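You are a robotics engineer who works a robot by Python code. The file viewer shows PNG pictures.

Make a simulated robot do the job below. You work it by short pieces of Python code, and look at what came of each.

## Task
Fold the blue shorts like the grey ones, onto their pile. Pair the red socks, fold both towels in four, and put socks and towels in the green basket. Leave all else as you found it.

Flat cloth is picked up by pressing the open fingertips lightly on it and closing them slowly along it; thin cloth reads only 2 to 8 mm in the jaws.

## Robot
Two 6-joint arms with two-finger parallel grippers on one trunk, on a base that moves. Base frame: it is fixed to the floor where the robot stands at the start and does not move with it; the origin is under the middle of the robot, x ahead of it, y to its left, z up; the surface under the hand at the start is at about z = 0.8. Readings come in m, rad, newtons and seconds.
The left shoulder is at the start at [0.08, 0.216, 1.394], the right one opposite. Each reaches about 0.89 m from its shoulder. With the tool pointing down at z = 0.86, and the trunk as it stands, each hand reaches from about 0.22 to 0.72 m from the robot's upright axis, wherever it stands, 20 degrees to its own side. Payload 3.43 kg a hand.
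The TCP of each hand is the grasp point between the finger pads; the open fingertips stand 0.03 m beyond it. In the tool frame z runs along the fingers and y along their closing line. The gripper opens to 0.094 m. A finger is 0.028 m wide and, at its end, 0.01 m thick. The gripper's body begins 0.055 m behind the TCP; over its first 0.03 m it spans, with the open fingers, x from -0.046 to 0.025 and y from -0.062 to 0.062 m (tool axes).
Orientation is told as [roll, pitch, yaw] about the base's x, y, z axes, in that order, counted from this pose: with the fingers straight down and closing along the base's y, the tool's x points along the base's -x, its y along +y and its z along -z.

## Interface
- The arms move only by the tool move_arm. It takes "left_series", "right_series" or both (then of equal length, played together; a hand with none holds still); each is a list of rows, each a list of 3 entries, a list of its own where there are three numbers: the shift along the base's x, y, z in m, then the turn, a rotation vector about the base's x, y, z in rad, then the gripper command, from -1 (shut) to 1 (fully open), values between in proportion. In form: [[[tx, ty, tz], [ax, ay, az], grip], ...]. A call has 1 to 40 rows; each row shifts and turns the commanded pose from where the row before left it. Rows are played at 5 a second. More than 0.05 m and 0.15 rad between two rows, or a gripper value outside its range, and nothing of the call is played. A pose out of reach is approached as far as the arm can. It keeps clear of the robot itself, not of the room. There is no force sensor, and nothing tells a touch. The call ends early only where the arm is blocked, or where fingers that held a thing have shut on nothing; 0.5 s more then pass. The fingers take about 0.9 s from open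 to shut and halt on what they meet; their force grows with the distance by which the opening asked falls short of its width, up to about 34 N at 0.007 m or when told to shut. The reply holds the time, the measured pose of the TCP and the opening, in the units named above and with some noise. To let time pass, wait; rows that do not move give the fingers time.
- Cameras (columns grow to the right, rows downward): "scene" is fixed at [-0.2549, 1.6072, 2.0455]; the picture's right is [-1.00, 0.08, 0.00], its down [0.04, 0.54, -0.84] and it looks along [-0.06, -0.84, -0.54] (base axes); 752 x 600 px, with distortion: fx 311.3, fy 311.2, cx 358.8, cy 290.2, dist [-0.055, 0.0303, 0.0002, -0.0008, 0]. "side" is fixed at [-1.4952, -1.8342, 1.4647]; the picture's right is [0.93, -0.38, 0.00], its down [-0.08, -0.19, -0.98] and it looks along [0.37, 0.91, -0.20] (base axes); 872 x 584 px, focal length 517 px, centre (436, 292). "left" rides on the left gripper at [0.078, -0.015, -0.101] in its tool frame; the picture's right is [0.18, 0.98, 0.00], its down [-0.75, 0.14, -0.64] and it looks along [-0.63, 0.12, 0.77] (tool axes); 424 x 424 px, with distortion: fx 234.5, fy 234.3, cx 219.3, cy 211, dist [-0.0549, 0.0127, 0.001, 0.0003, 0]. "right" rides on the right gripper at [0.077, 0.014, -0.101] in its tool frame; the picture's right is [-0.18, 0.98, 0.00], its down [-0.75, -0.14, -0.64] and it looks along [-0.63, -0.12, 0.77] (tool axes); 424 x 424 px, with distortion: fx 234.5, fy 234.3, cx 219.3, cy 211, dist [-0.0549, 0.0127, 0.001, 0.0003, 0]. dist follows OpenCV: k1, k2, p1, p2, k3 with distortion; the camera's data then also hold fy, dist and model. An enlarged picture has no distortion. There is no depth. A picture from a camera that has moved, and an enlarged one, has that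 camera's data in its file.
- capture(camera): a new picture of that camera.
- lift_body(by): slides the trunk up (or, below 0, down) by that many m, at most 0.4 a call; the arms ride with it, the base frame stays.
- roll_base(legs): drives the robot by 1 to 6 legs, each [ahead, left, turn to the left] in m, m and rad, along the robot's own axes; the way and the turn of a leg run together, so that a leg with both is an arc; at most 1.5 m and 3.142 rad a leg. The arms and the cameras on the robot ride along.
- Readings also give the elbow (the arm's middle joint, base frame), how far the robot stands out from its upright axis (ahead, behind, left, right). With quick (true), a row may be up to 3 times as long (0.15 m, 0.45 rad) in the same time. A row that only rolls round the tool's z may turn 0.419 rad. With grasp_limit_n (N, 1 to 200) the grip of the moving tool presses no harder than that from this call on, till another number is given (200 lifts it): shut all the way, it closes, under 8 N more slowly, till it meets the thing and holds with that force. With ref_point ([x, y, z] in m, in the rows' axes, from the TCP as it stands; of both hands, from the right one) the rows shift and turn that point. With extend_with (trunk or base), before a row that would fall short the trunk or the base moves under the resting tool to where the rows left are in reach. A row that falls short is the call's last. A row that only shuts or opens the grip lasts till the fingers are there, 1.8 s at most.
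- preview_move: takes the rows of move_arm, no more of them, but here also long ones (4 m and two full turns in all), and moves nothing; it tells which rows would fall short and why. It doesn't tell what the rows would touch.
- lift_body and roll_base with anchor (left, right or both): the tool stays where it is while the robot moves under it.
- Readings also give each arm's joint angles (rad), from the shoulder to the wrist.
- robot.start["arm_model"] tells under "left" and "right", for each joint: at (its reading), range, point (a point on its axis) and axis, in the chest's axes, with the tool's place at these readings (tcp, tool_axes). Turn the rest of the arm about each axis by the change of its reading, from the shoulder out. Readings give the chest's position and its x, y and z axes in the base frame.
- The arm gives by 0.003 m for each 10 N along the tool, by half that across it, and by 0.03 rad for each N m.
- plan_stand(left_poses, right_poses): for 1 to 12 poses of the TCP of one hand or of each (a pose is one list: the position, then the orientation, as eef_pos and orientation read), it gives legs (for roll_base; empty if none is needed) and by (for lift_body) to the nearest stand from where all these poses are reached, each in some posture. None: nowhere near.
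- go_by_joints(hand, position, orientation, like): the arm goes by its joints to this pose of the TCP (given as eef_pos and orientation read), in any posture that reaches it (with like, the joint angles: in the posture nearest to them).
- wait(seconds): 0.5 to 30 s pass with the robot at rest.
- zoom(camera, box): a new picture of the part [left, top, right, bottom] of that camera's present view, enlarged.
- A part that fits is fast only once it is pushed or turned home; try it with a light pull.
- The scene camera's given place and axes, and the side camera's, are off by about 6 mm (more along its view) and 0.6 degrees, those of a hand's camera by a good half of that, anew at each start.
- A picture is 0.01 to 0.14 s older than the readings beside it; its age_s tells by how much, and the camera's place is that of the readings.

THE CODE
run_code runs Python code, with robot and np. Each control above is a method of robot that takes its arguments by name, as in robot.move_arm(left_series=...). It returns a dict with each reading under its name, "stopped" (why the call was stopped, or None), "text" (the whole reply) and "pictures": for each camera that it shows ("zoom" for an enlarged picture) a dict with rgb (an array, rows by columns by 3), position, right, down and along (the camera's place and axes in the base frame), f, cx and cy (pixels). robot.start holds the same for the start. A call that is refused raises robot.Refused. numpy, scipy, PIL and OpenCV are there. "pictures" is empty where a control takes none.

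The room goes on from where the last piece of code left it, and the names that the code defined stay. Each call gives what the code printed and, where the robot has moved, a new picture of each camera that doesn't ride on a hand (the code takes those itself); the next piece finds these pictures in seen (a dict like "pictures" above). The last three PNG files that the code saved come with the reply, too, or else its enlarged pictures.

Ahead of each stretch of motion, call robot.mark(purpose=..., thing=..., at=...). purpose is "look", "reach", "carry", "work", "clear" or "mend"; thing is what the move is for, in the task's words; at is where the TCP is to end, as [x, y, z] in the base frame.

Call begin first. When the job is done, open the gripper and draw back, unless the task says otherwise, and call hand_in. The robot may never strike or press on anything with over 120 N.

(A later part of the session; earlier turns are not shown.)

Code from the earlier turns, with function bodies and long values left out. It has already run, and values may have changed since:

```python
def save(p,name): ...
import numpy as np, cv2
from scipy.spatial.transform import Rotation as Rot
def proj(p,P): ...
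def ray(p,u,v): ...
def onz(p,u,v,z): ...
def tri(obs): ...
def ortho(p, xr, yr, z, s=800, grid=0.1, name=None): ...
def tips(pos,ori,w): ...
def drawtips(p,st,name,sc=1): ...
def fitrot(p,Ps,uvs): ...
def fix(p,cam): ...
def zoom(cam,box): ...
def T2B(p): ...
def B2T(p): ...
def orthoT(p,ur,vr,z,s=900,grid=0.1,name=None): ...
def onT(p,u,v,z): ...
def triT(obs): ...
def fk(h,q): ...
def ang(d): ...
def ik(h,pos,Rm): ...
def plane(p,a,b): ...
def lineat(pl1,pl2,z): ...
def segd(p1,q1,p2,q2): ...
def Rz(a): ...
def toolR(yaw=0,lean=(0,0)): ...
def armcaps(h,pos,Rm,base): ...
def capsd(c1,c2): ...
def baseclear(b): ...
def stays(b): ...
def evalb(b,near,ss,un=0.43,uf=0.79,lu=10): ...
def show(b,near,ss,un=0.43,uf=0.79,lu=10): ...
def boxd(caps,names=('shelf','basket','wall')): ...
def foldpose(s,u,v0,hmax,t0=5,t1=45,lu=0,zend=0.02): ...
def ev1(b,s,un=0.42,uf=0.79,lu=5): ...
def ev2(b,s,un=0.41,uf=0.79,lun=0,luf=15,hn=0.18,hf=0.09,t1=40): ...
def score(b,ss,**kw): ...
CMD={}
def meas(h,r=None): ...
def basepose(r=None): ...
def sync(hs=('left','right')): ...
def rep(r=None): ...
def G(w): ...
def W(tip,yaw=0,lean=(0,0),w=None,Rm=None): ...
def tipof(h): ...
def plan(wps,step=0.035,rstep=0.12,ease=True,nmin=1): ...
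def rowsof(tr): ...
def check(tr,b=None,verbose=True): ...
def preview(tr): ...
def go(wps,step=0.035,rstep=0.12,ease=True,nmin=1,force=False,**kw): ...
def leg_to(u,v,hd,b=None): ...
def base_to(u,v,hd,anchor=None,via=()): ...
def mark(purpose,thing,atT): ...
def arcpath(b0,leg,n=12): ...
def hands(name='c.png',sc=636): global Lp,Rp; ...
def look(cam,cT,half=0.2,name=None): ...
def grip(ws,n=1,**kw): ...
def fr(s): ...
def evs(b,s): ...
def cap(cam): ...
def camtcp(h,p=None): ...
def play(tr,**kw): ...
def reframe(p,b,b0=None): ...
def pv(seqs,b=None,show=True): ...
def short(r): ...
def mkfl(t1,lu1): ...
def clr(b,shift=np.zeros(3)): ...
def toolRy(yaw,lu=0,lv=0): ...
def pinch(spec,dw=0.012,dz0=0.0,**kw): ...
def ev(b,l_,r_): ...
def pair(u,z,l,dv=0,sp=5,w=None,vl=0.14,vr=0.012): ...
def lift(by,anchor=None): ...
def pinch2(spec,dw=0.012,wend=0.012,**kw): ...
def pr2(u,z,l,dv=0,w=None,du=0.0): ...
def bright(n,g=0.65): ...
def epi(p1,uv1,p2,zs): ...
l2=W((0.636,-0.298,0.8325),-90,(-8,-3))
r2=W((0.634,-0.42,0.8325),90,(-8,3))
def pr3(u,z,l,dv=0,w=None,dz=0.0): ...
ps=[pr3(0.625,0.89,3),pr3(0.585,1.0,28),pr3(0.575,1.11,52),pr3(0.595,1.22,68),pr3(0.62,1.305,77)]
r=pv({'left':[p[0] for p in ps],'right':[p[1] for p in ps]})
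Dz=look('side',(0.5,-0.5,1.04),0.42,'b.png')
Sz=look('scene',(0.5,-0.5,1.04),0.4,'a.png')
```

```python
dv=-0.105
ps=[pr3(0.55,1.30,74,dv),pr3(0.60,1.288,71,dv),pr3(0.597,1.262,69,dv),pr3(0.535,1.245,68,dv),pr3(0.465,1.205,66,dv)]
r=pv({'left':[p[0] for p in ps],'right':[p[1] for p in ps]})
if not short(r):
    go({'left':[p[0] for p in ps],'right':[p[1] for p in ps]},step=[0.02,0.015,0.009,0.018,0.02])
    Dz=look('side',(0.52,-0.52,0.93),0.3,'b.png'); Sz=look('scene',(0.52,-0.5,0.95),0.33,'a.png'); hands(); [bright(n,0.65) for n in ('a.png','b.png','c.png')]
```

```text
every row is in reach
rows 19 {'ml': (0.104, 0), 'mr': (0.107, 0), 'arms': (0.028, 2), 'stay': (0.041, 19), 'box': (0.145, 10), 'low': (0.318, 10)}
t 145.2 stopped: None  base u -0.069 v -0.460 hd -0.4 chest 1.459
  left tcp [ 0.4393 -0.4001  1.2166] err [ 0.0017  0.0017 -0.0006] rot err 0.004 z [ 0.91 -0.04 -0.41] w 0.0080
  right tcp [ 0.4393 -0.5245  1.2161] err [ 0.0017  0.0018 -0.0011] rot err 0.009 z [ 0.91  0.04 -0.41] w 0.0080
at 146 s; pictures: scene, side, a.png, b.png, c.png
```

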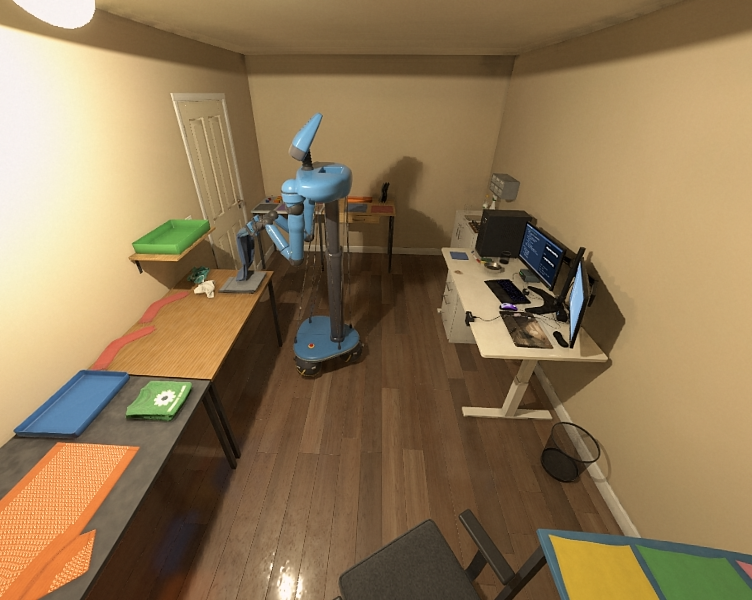

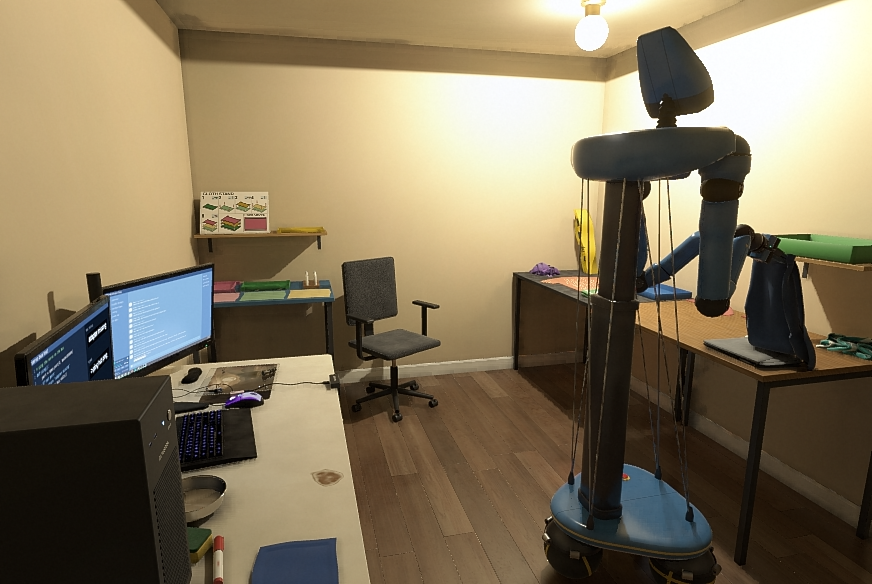

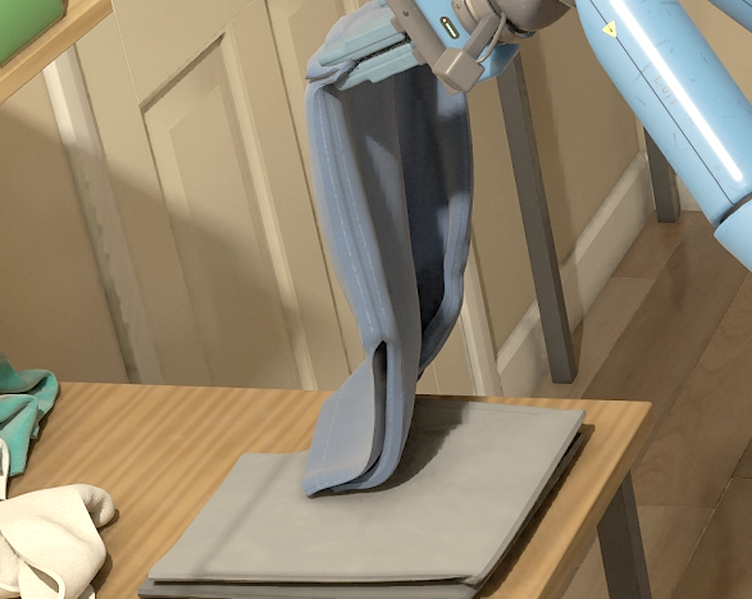

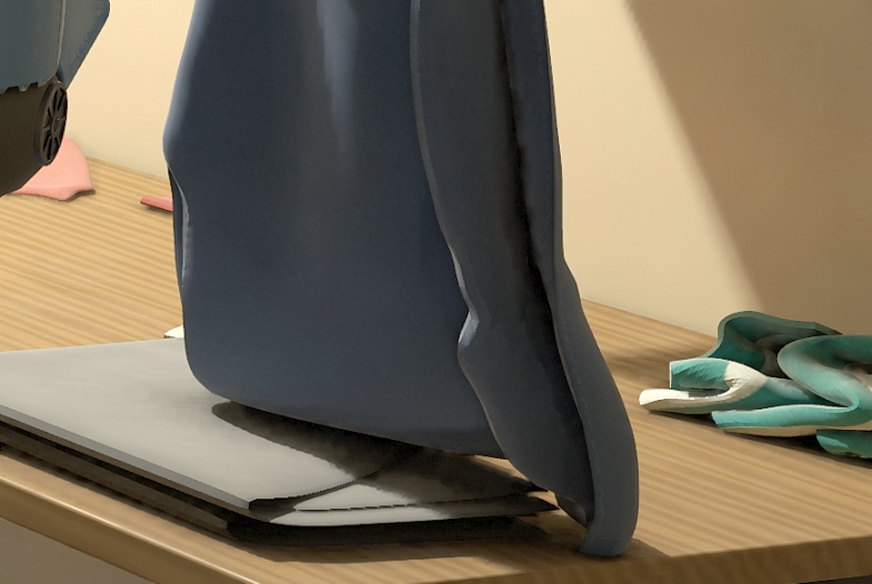

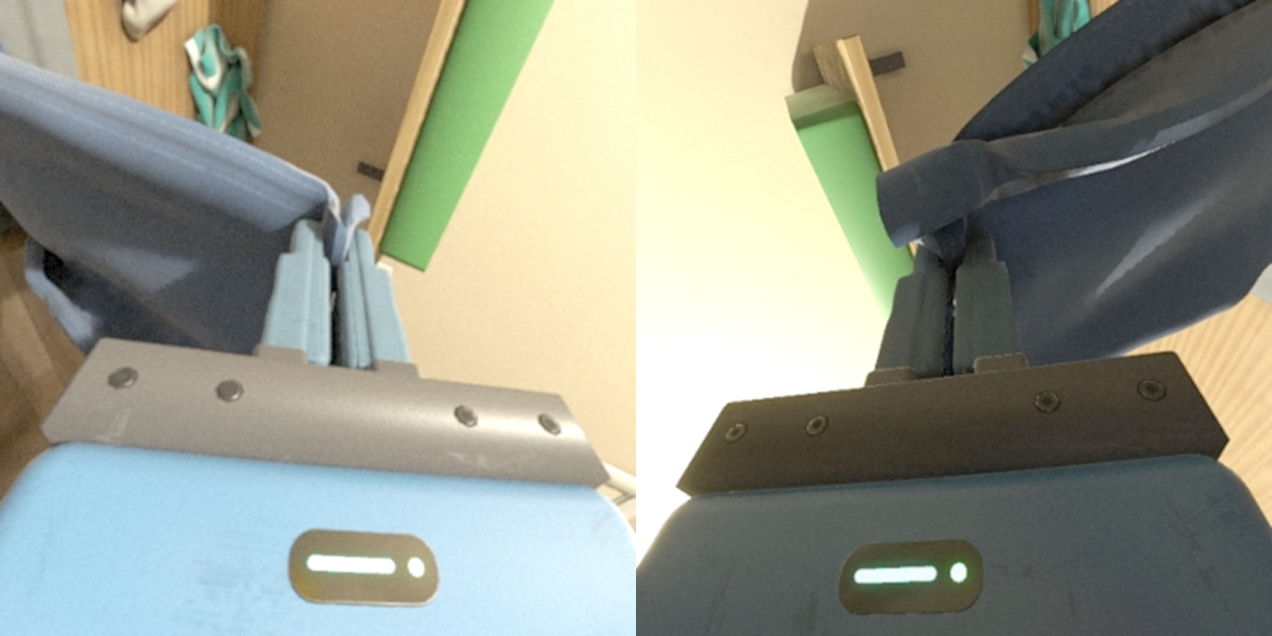

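```python
ps=[pr3(0.415,1.178,64,-0.10),pr3(0.40,1.165,63,-0.065),pr3(0.395,1.16,63,-0.03)]
r=pv({'left':[p[0] for p in ps],'right':[p[1] for p in ps]})
if not short(r):
    go({'left':[p[0] for p in ps],'right':[p[1] for p in ps]},step=0.015)
    Dz=look('side',(0.5,-0.5,0.91),0.28,'b.png'); Sz=look('scene',(0.5,-0.47,0.93),0.3,'a.png'); [bright(n,0.65) for n in ('a.png','b.png')]
```

```text
every row is in reach
rows 10 {'ml': (0.007, 10), 'mr': (0.113, 4), 'arms': (0.029, 0), 'stay': (0.036, 10), 'box': (0.268, 0), 'low': (0.34, 10)}
t 148.8 stopped: None  base u -0.069 v -0.460 hd -0.4 chest 1.459
  left tcp [ 0.3703 -0.3254  1.1727] err [ 0.002   0.0014 -0.0009] rot err 0.005 z [ 0.89 -0.04 -0.46] w 0.0080
  right tcp [ 0.3704 -0.4494  1.1727] err [ 0.0022  0.0018 -0.0009] rot err 0.003 z [ 0.89  0.04 -0.45] w 0.0076
at 149 s; pictures: scene, side, a.png, b.png
```

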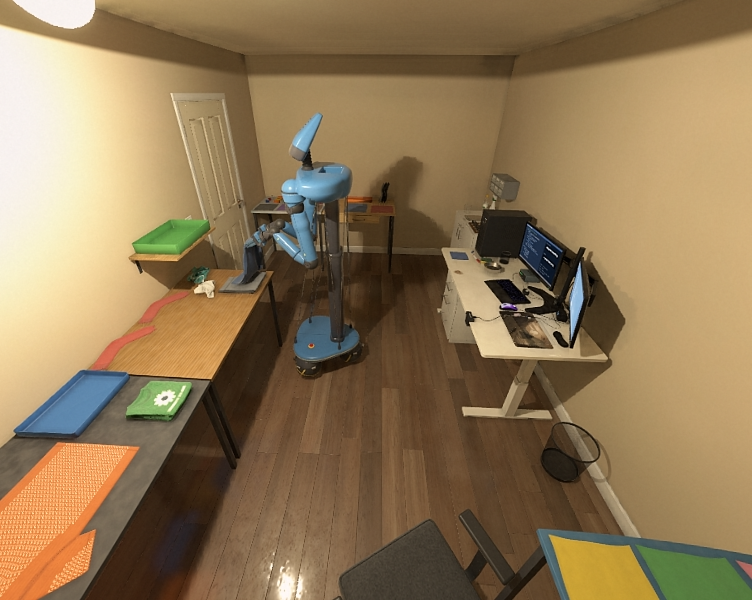

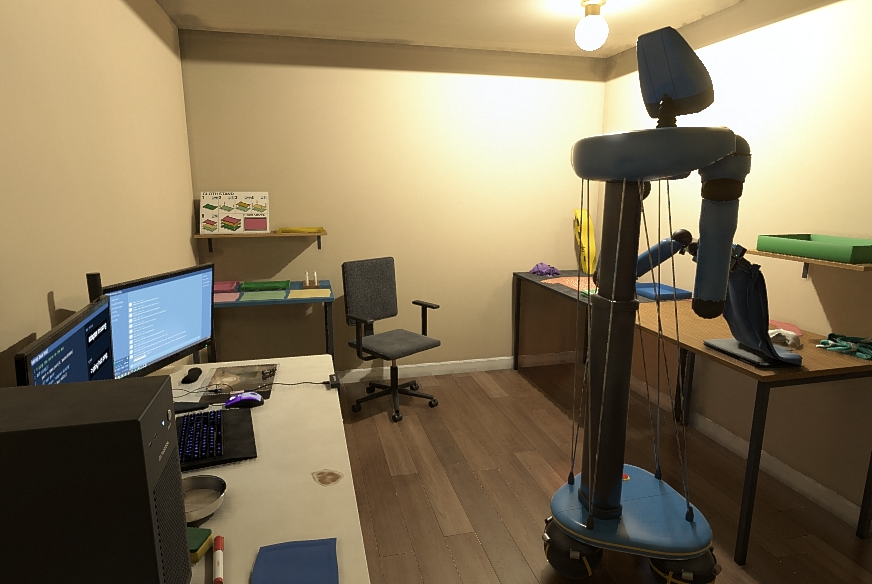

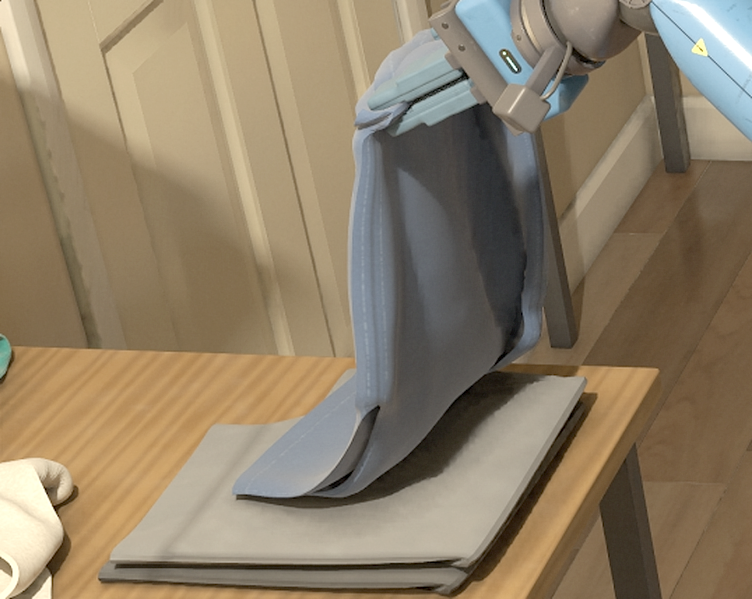

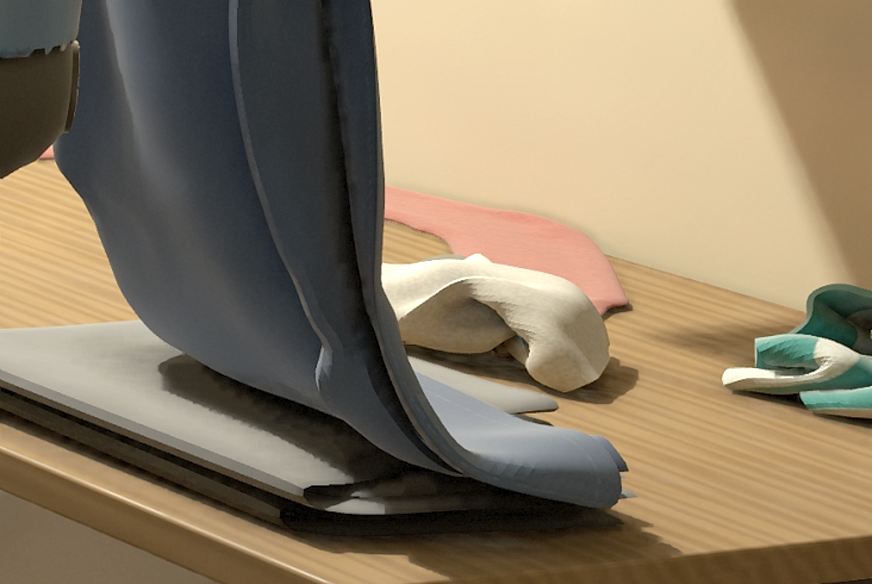

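```python
print('inner hem',onT(Sz,235,492,0.838))
for uv in ((625,467),(612,507),(450,472),(325,385)):
    print(uv,[onT(Dz,*uv,z) for z in (0.82,0.835,0.85)])
Dz2=look('side',(0.5,-0.56,0.85),0.13,'b.png'); bright('b.png',0.55)
hands(); bright('c.png',0.6)
Sz2=look('scene',(0.5,-0.5,0.87),0.2,'a.png'); bright('a.png',0.65)
```

```text
inner hem [ 0.5776 -0.3368  0.838 ]
(625, 467) [array([ 0.5883, -0.5475,  0.82  ]), array([ 0.5458, -0.5817,  0.835 ]), array([ 0.5032, -0.6159,  0.85  ])]
(612, 507) [array([ 0.5233, -0.5961,  0.82  ]), array([ 0.4822, -0.6291,  0.835 ]), array([ 0.4412, -0.6621,  0.85  ])]
(450, 472) [array([ 0.4906, -0.5306,  0.82  ]), array([ 0.4503, -0.5652,  0.835 ]), array([ 0.4101, -0.5997,  0.85  ])]
(325, 385) [array([ 0.5546, -0.3906,  0.82  ]), array([ 0.5129, -0.4285,  0.835 ]), array([ 0.4711, -0.4663,  0.85  ])]
at 149 s; pictures: b.png, c.png, a.png
```

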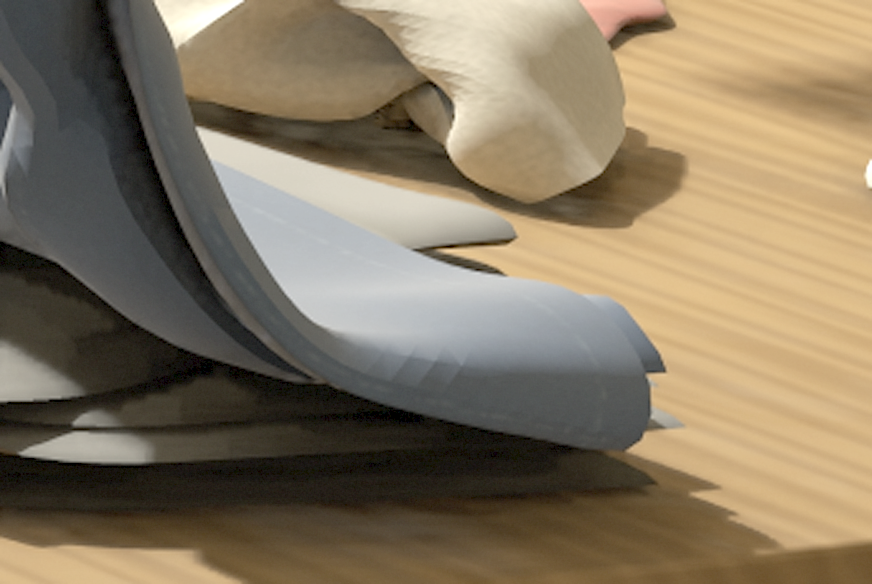

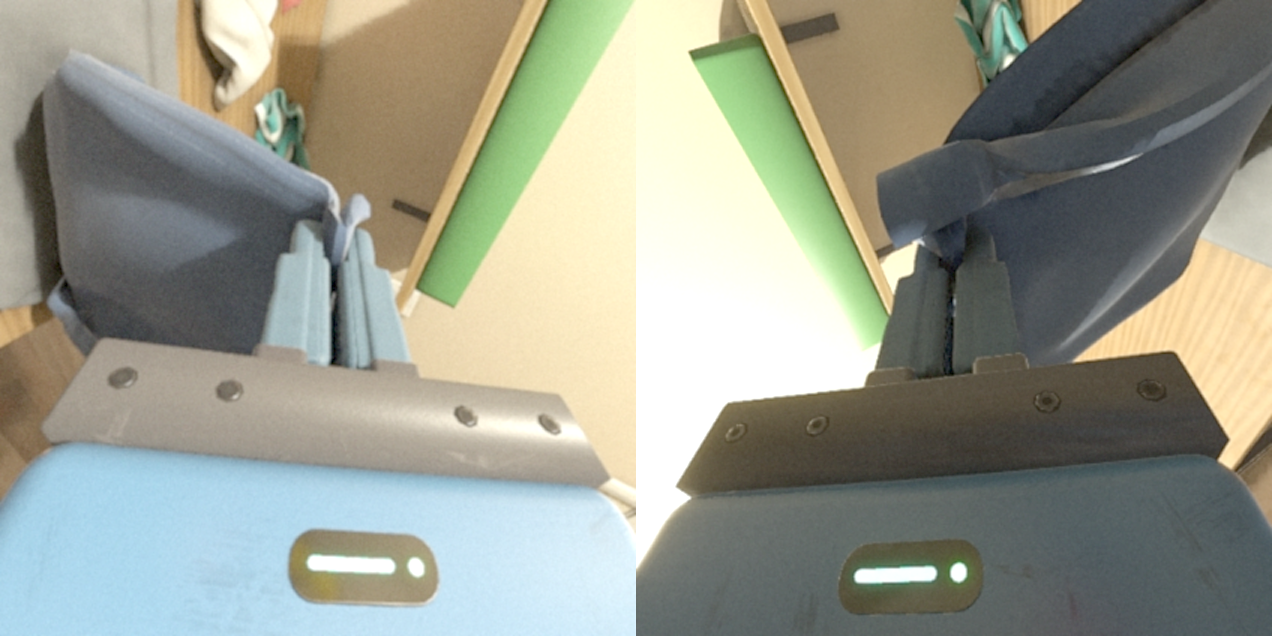

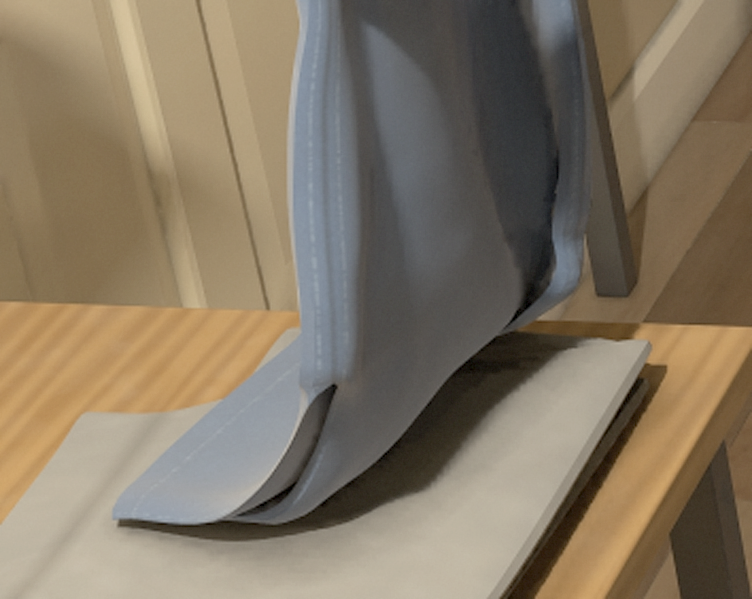

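```python
ps=[pr3(0.45,1.225,69,-0.06),pr3(0.485,1.305,77,-0.10)]
for p in ps: print(ev(basepose(),*p))
r=pv({'left':[p[0] for p in ps],'right':[p[1] for p in ps]})
mark('mend','blue shorts',(0.78,0.13,0.87))
if not short(r):
    go({'left':[p[0] for p in ps],'right':[p[1] for p in ps]},step=0.03)
    base_to(-0.13,0.13,0)
    print(tipof('left'),tipof('right'))
    Dz=look('side',(0.45,0.1,1.04),0.42,'b.png'); Sz=look('scene',(0.45,0.1,1.04),0.45,'a.png'); [bright(n,0.7) for n in ('a.png','b.png')]
```

```text
[0.056 0.193 0.029 0.143 0.037 0.285 0.285 0.38 ]
[0.11  0.122 0.028 0.125 0.064 0.263 0.263 0.338]
every row is in reach
rows 7 {'ml': (0.007, 0), 'mr': (0.122, 7), 'arms': (0.028, 7), 'stay': (0.033, 2), 'box': (0.263, 7), 'low': (0.338, 7)}
t 151.2 stopped: None  base u -0.069 v -0.460 hd -0.4 chest 1.459
  left tcp [ 0.4565 -0.3955  1.3111] err [ 0.0007  0.0014 -0.0006] rot err 0.007 z [ 0.97 -0.04 -0.23] w 0.0080
  right tcp [ 0.4577 -0.5198  1.3111] err [ 0.0019  0.0013 -0.0006] rot err 0.002 z [ 0.97  0.04 -0.22] w 0.0080
t 155.7 stopped: None  base u -0.130 v 0.135 hd 0.1 chest 1.459
  left tcp [0.3941 0.1994 1.3112] err [0. 0. 0.] rot err 0.000 z [ 0.97 -0.04 -0.23] w 0.0080
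  right tcp [0.3956 0.075  1.3107] err [0. 0. 0.] rot err 0.000 z [ 0.97  0.04 -0.22] w 0.0080
[0.4233 0.1983 1.3044] [0.4248 0.0763 1.304 ]
at 157 s; pictures: scene, side, a.png, b.png
```

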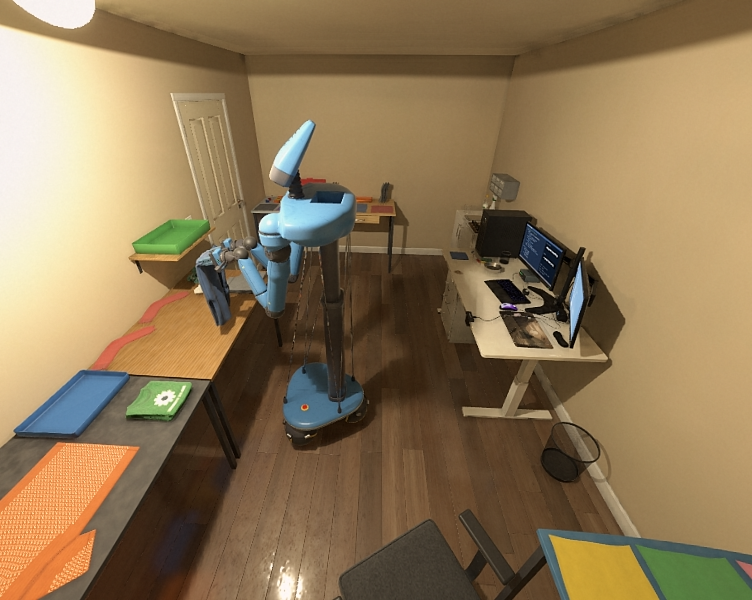

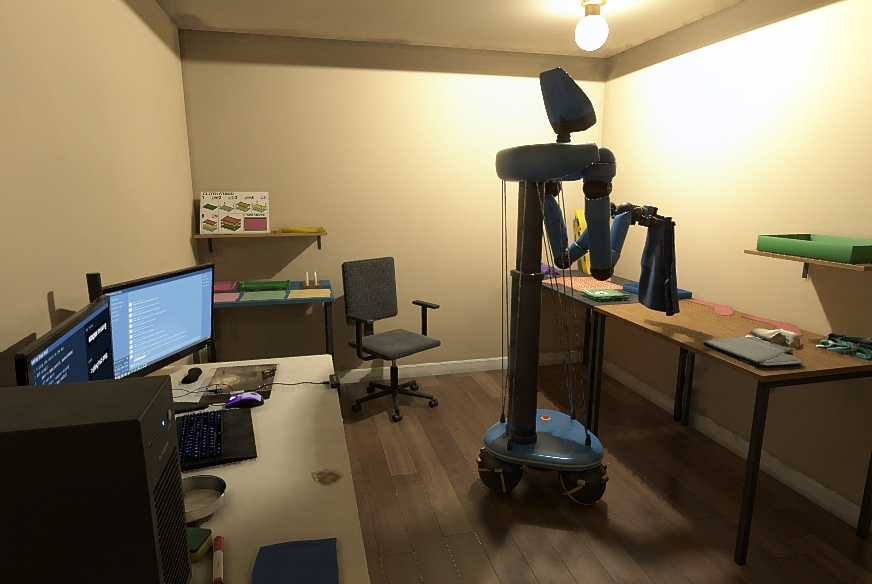

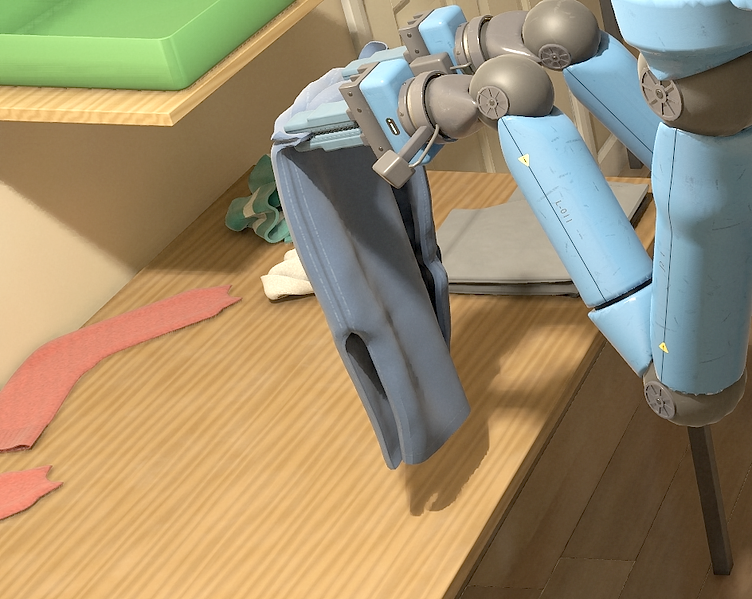

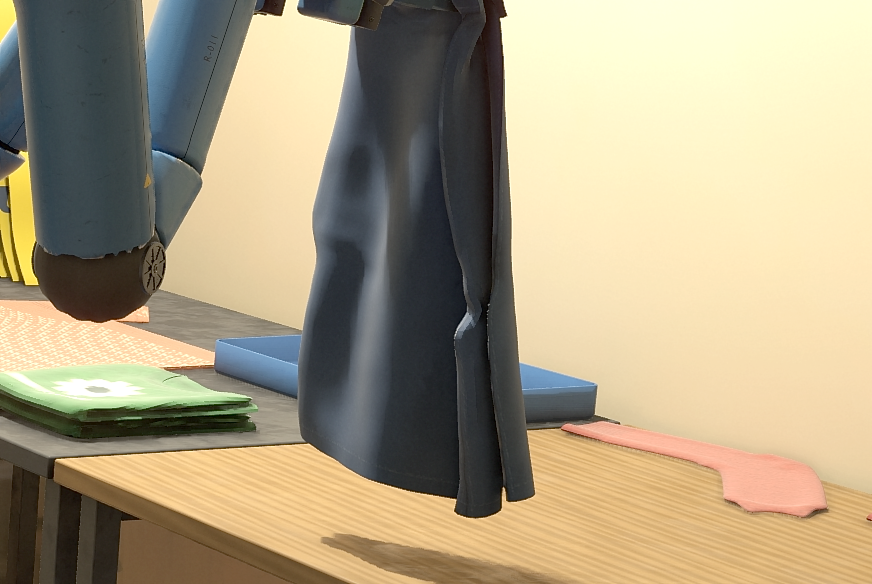

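```python
dv=0.495
ps=[pr3(0.395,1.265,75,dv),pr3(0.392,1.232,72,dv),pr3(0.45,1.215,64,dv),pr3(0.53,1.165,55,dv),pr3(0.61,1.085,48,dv),pr3(0.665,1.02,43,dv)]
for p in ps: print(ev(basepose(),*p))
print(ev((0.175,0.135,0,1.459),*ps[-1]))
r=pv({'left':[p[0] for p in ps],'right':[p[1] for p in ps]})
if not short(r):
    go({'left':[p[0] for p in ps],'right':[p[1] for p in ps]},step=[0.018,0.012,0.02,0.025,0.028,0.028])
    Dz=look('side',(0.55,0.1,0.92),0.35,'b.png'); Sz=look('scene',(0.55,0.1,0.92),0.4,'a.png'); [bright(n,0.7) for n in ('a.png','b.png')]
```

```text
[0.087 0.088 0.028 0.128 0.04  0.434 0.374 0.407]
[0.121 0.122 0.028 0.135 0.039 0.431 0.371 0.394]
[0.283 0.283 0.029 0.13  0.067 0.384 0.316 0.38 ]
[0.612 0.612 0.03  0.159 0.082 0.326 0.243 0.354]
[0.862 0.861 0.031 0.192 0.084 0.282 0.19  0.289]
[0.411 0.413 0.031 0.203 0.084 0.251 0.154 0.234]
[0.424 0.427 0.031 0.142 0.043 0.251 0.154 0.234]
every row is in reach
rows 21 {'ml': (0.085, 3), 'mr': (0.085, 3), 'arms': (0.028, 0), 'stay': (0.039, 6), 'box': (0.154, 21), 'low': (0.234, 21)}
t 166.0 stopped: None  base u -0.130 v 0.135 hd 0.1 chest 1.459
  left tcp [0.6459 0.1996 1.0411] err [ 0.0013  0.0012 -0.0008] rot err 0.004 z [ 0.68 -0.05 -0.73] w 0.0080
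  right tcp [0.6449 0.0756 1.0412] err [ 0.0003  0.002  -0.0007] rot err 0.007 z [ 0.69  0.05 -0.73] w 0.0072
at 166 s; pictures: scene, side, a.png, b.png
```

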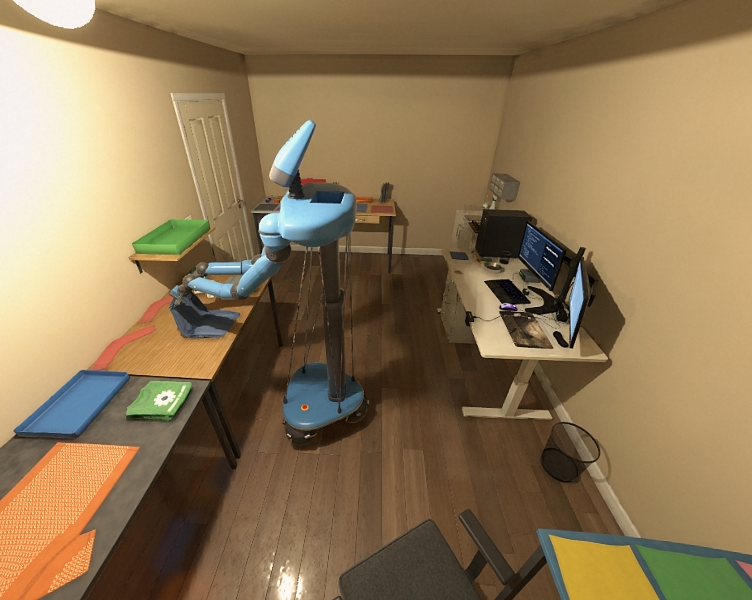

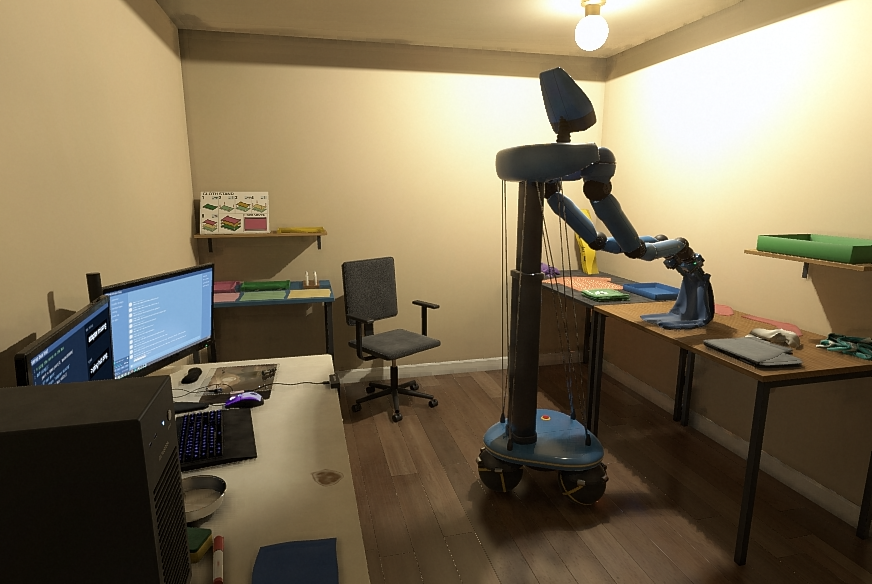

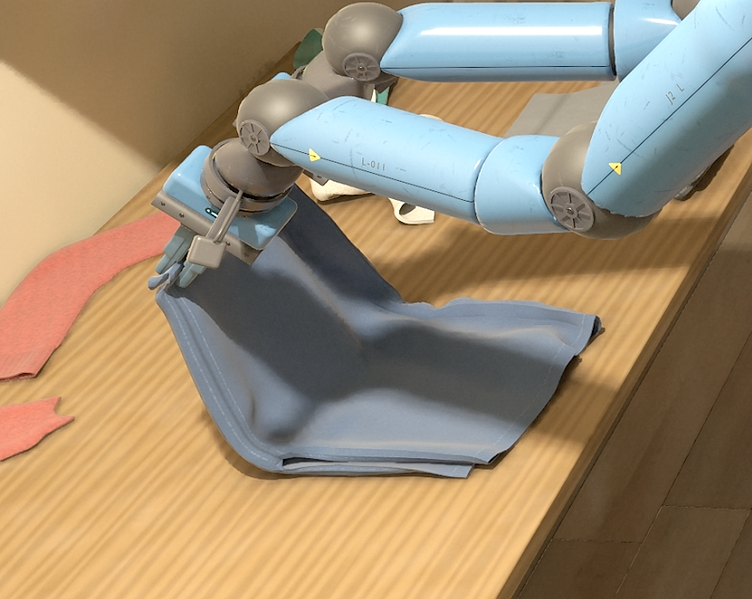

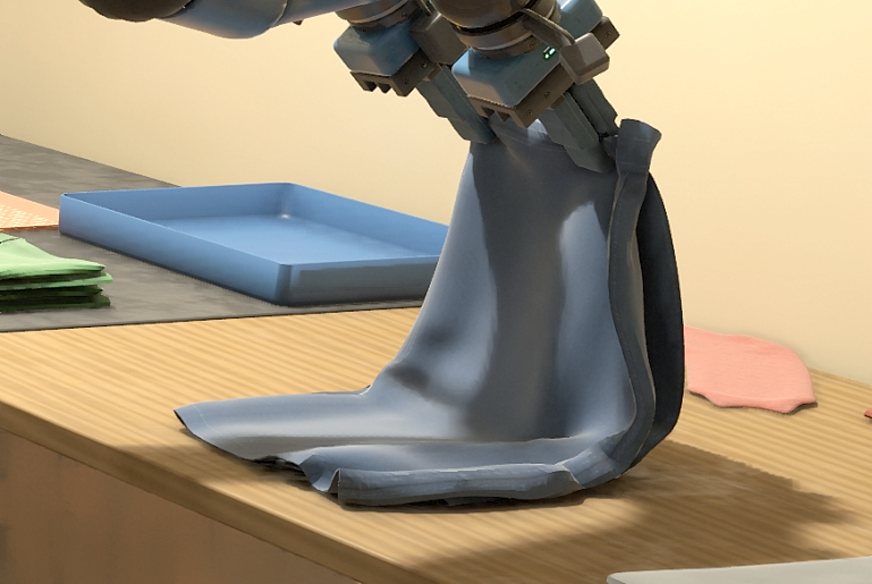

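```python
S_=zoom('scene',[160,295,255,355]); orthoT(S_,(0.3,0.8),(-0.2,0.35),0.81,s=1500,grid=0.05,name='a.png')
look('side',(0.5,-0.03,0.83),0.16,'b.png'); hands(); [bright(n,0.7) for n in ('a.png','b.png','c.png')]
```

```text
at 166 s; pictures: a.png, b.png, c.png
```

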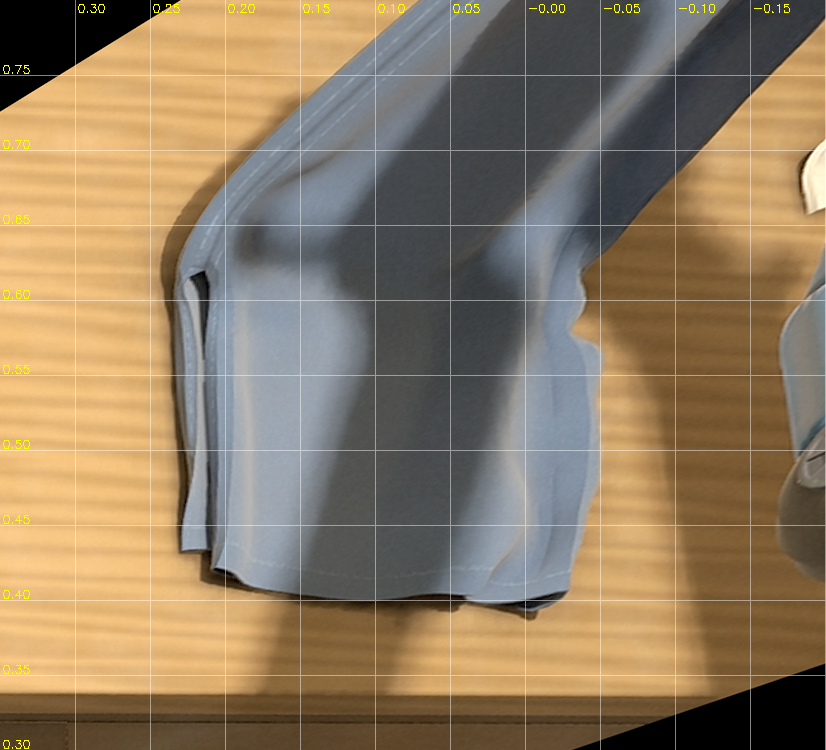

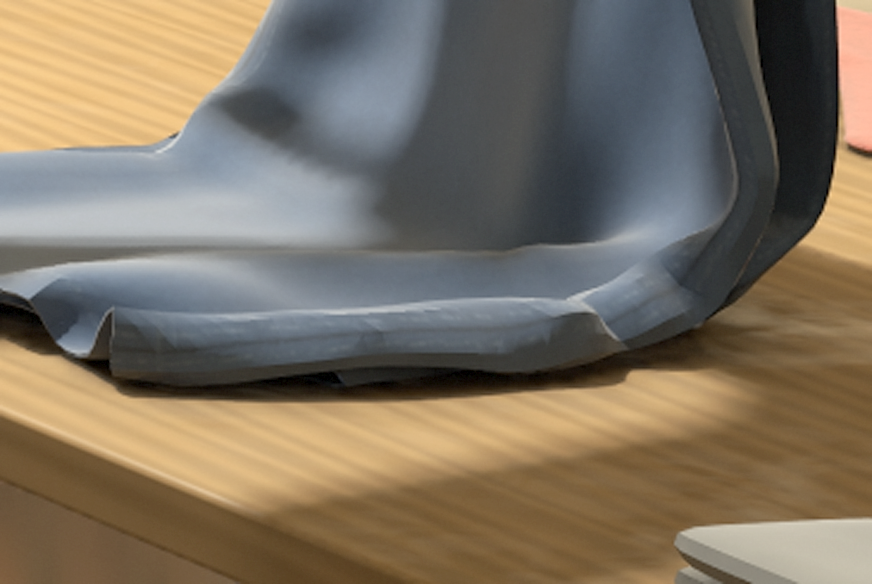

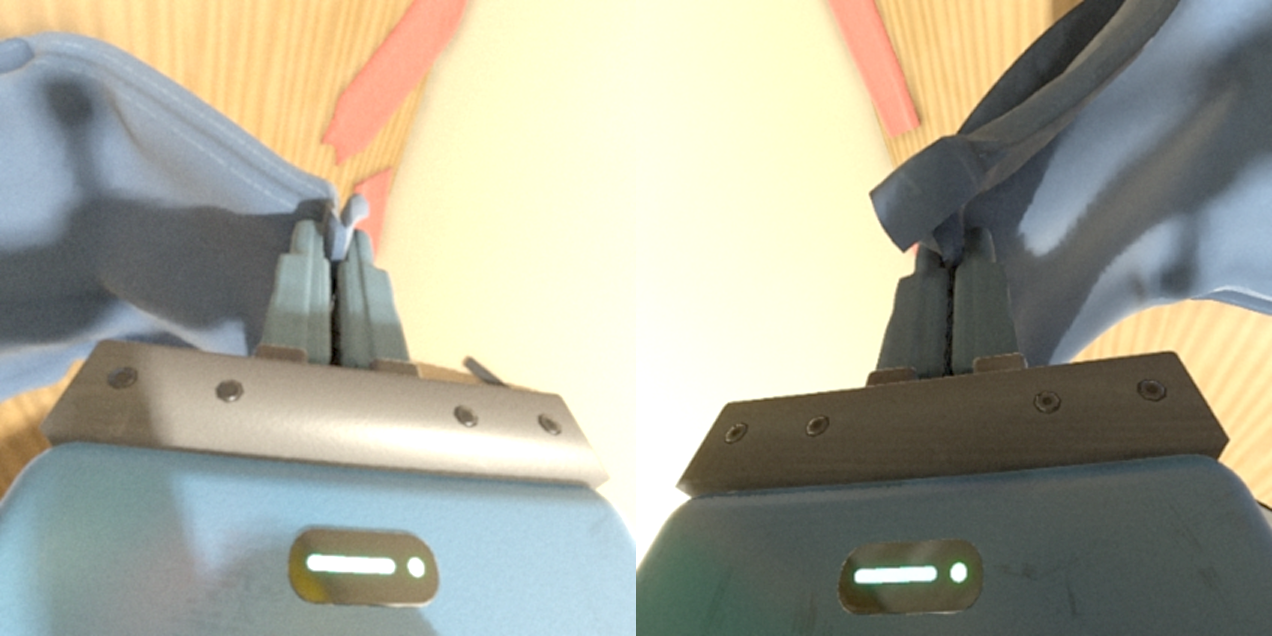

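```python
def pr4(u,v,z,l,tilt=0,yaw=0,w=None,half=0.061):
    Rr=Rz(np.radians(yaw))@Rot.from_rotvec([-np.radians(tilt),0,0]).as_matrix()
    c=np.array([u,v,z]); out=[]
    for sg,yw in ((1,-90),(-1,90)):
        Rm=Rr@toolR(yw,(l,-3*sg)); out.append(W(c+Rr@np.array([0,sg*half,0]),Rm=Rm,w=w))
    return out
ps=[pr4(0.58,0.136,1.12,53,3),pr4(0.51,0.136,1.21,64,8),pr4(0.48,0.136,1.30,74,13)]
for p in ps: print(ev(basepose(),*p))
r=pv({'left':[p[0] for p in ps],'right':[p[1] for p in ps]})
if not short(r):
    go({'left':[p[0] for p in ps],'right':[p[1] for p in ps]},step=0.025)
    robot.wait(seconds=1.5)
    Dz=look('side',(0.48,0.15,1.04),0.4,'b.png'); Sz=look('scene',(0.48,0.15,1.04),0.4,'a.png'); hands(); [bright(n,0.7) for n in ('a.png','b.png','c.png')]
```

```text
[0.845 0.804 0.03  0.178 0.083 0.298 0.204 0.312]
[0.467 0.478 0.029 0.146 0.081 0.34  0.264 0.364]
[0.275 0.287 0.028 0.14  0.081 0.375 0.317 0.365]
every row is in reach
rows 15 {'ml': (0.275, 15), 'mr': (0.287, 15), 'arms': (0.028, 14), 'stay': (0.081, 15), 'box': (0.154, 0), 'low': (0.234, 0)}
t 169.8 stopped: None  base u -0.130 v 0.135 hd 0.1 chest 1.459
  left tcp [0.4521 0.1995 1.2939] err [ 0.0009  0.0011 -0.0001] rot err 0.004 z [ 0.96 -0.1  -0.26] w 0.0076
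  right tcp [0.4503 0.0789 1.322 ] err [-0.0009  0.0016 -0.    ] rot err 0.003 z [ 0.96 -0.03 -0.28] w 0.0072
at 175 s; pictures: scene, side, a.png, b.png, c.png
```

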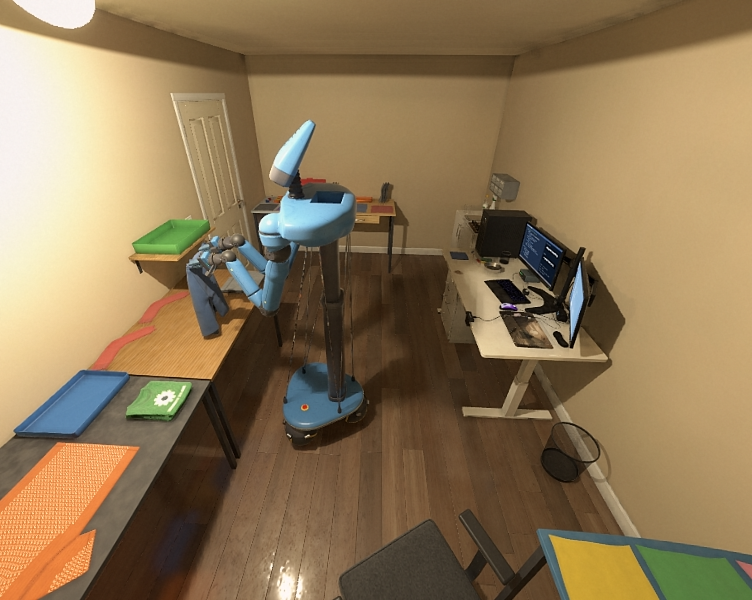

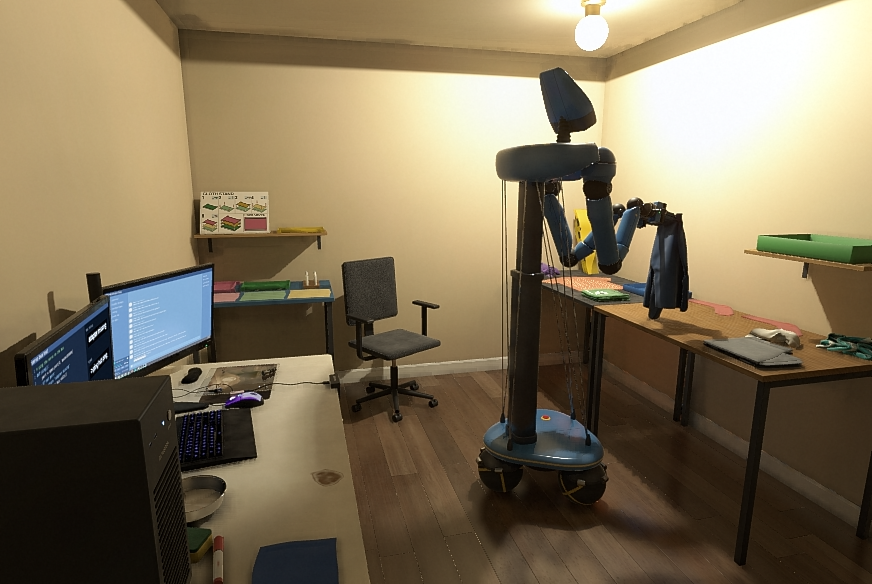

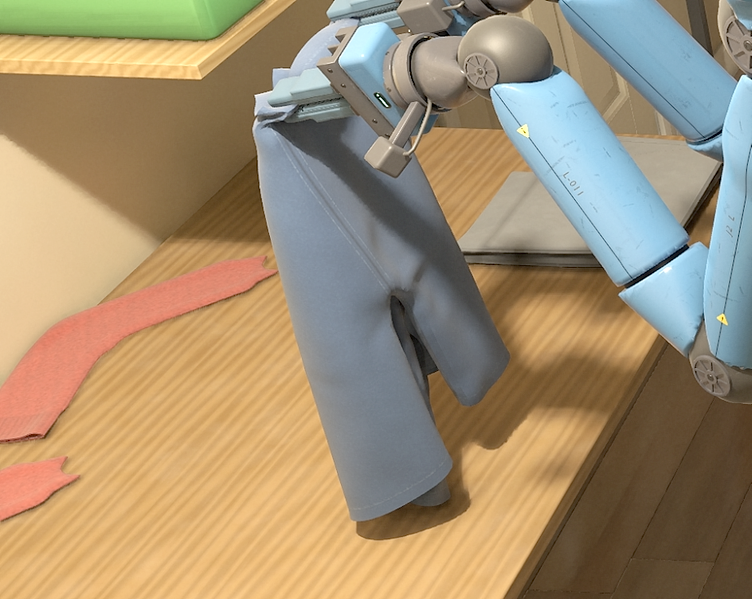

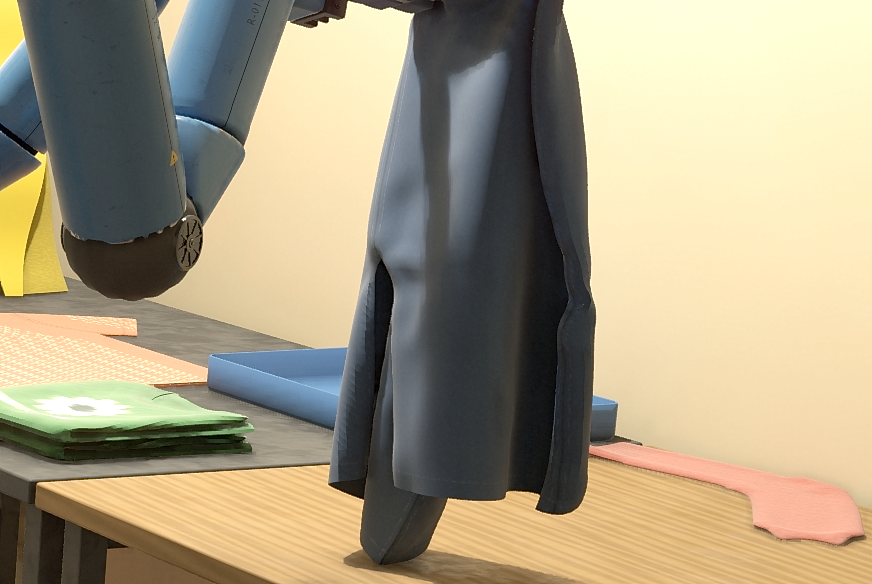

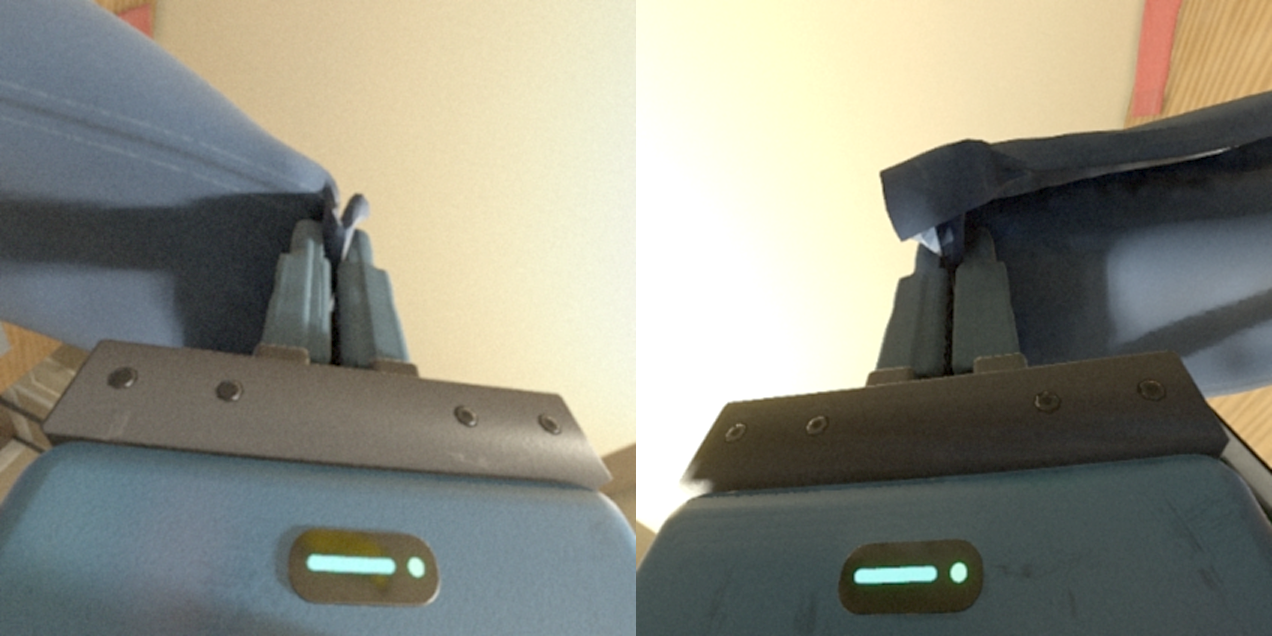

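```python
mark('mend','blue shorts',(0.45,0.3,1.15))
l=CMD['left']
Lw=[(l[0],l[1],0.04),W((0.435,0.215,1.275),Rm=l[1],w=0.06),W((0.40,0.30,1.17),-90,(68,-20),0.08)]
r=pv({'left':Lw})
go({'left':Lw},step=0.035)
robot.wait(seconds=2.0)
Dz=look('side',(0.48,0.1,1.06),0.45,'b.png'); Sz=look('scene',(0.48,0.1,1.06),0.42,'a.png'); hands(); [bright(n,0.7) for n in ('a.png','b.png','c.png')]
```

```text
every row is in reach
rows 9 {'ml': (0.074, 6), 'mr': (0.287, 0), 'arms': (0.028, 0), 'stay': (0.081, 9), 'box': (0.317, 0), 'low': (0.338, 9)}
t 178.6 stopped: None  base u -0.130 v 0.135 hd 0.1 chest 1.459
  left tcp [0.3738 0.3091 1.1792] err [ 0.001   0.0011 -0.0006] rot err 0.006 z [ 0.91 -0.26 -0.32] w 0.0808
  right tcp [0.4509 0.0791 1.3216] err [-0.0003  0.0018 -0.0004] rot err 0.004 z [ 0.96 -0.03 -0.28] w 0.0072
at 184 s; pictures: scene, side, a.png, b.png, c.png
```

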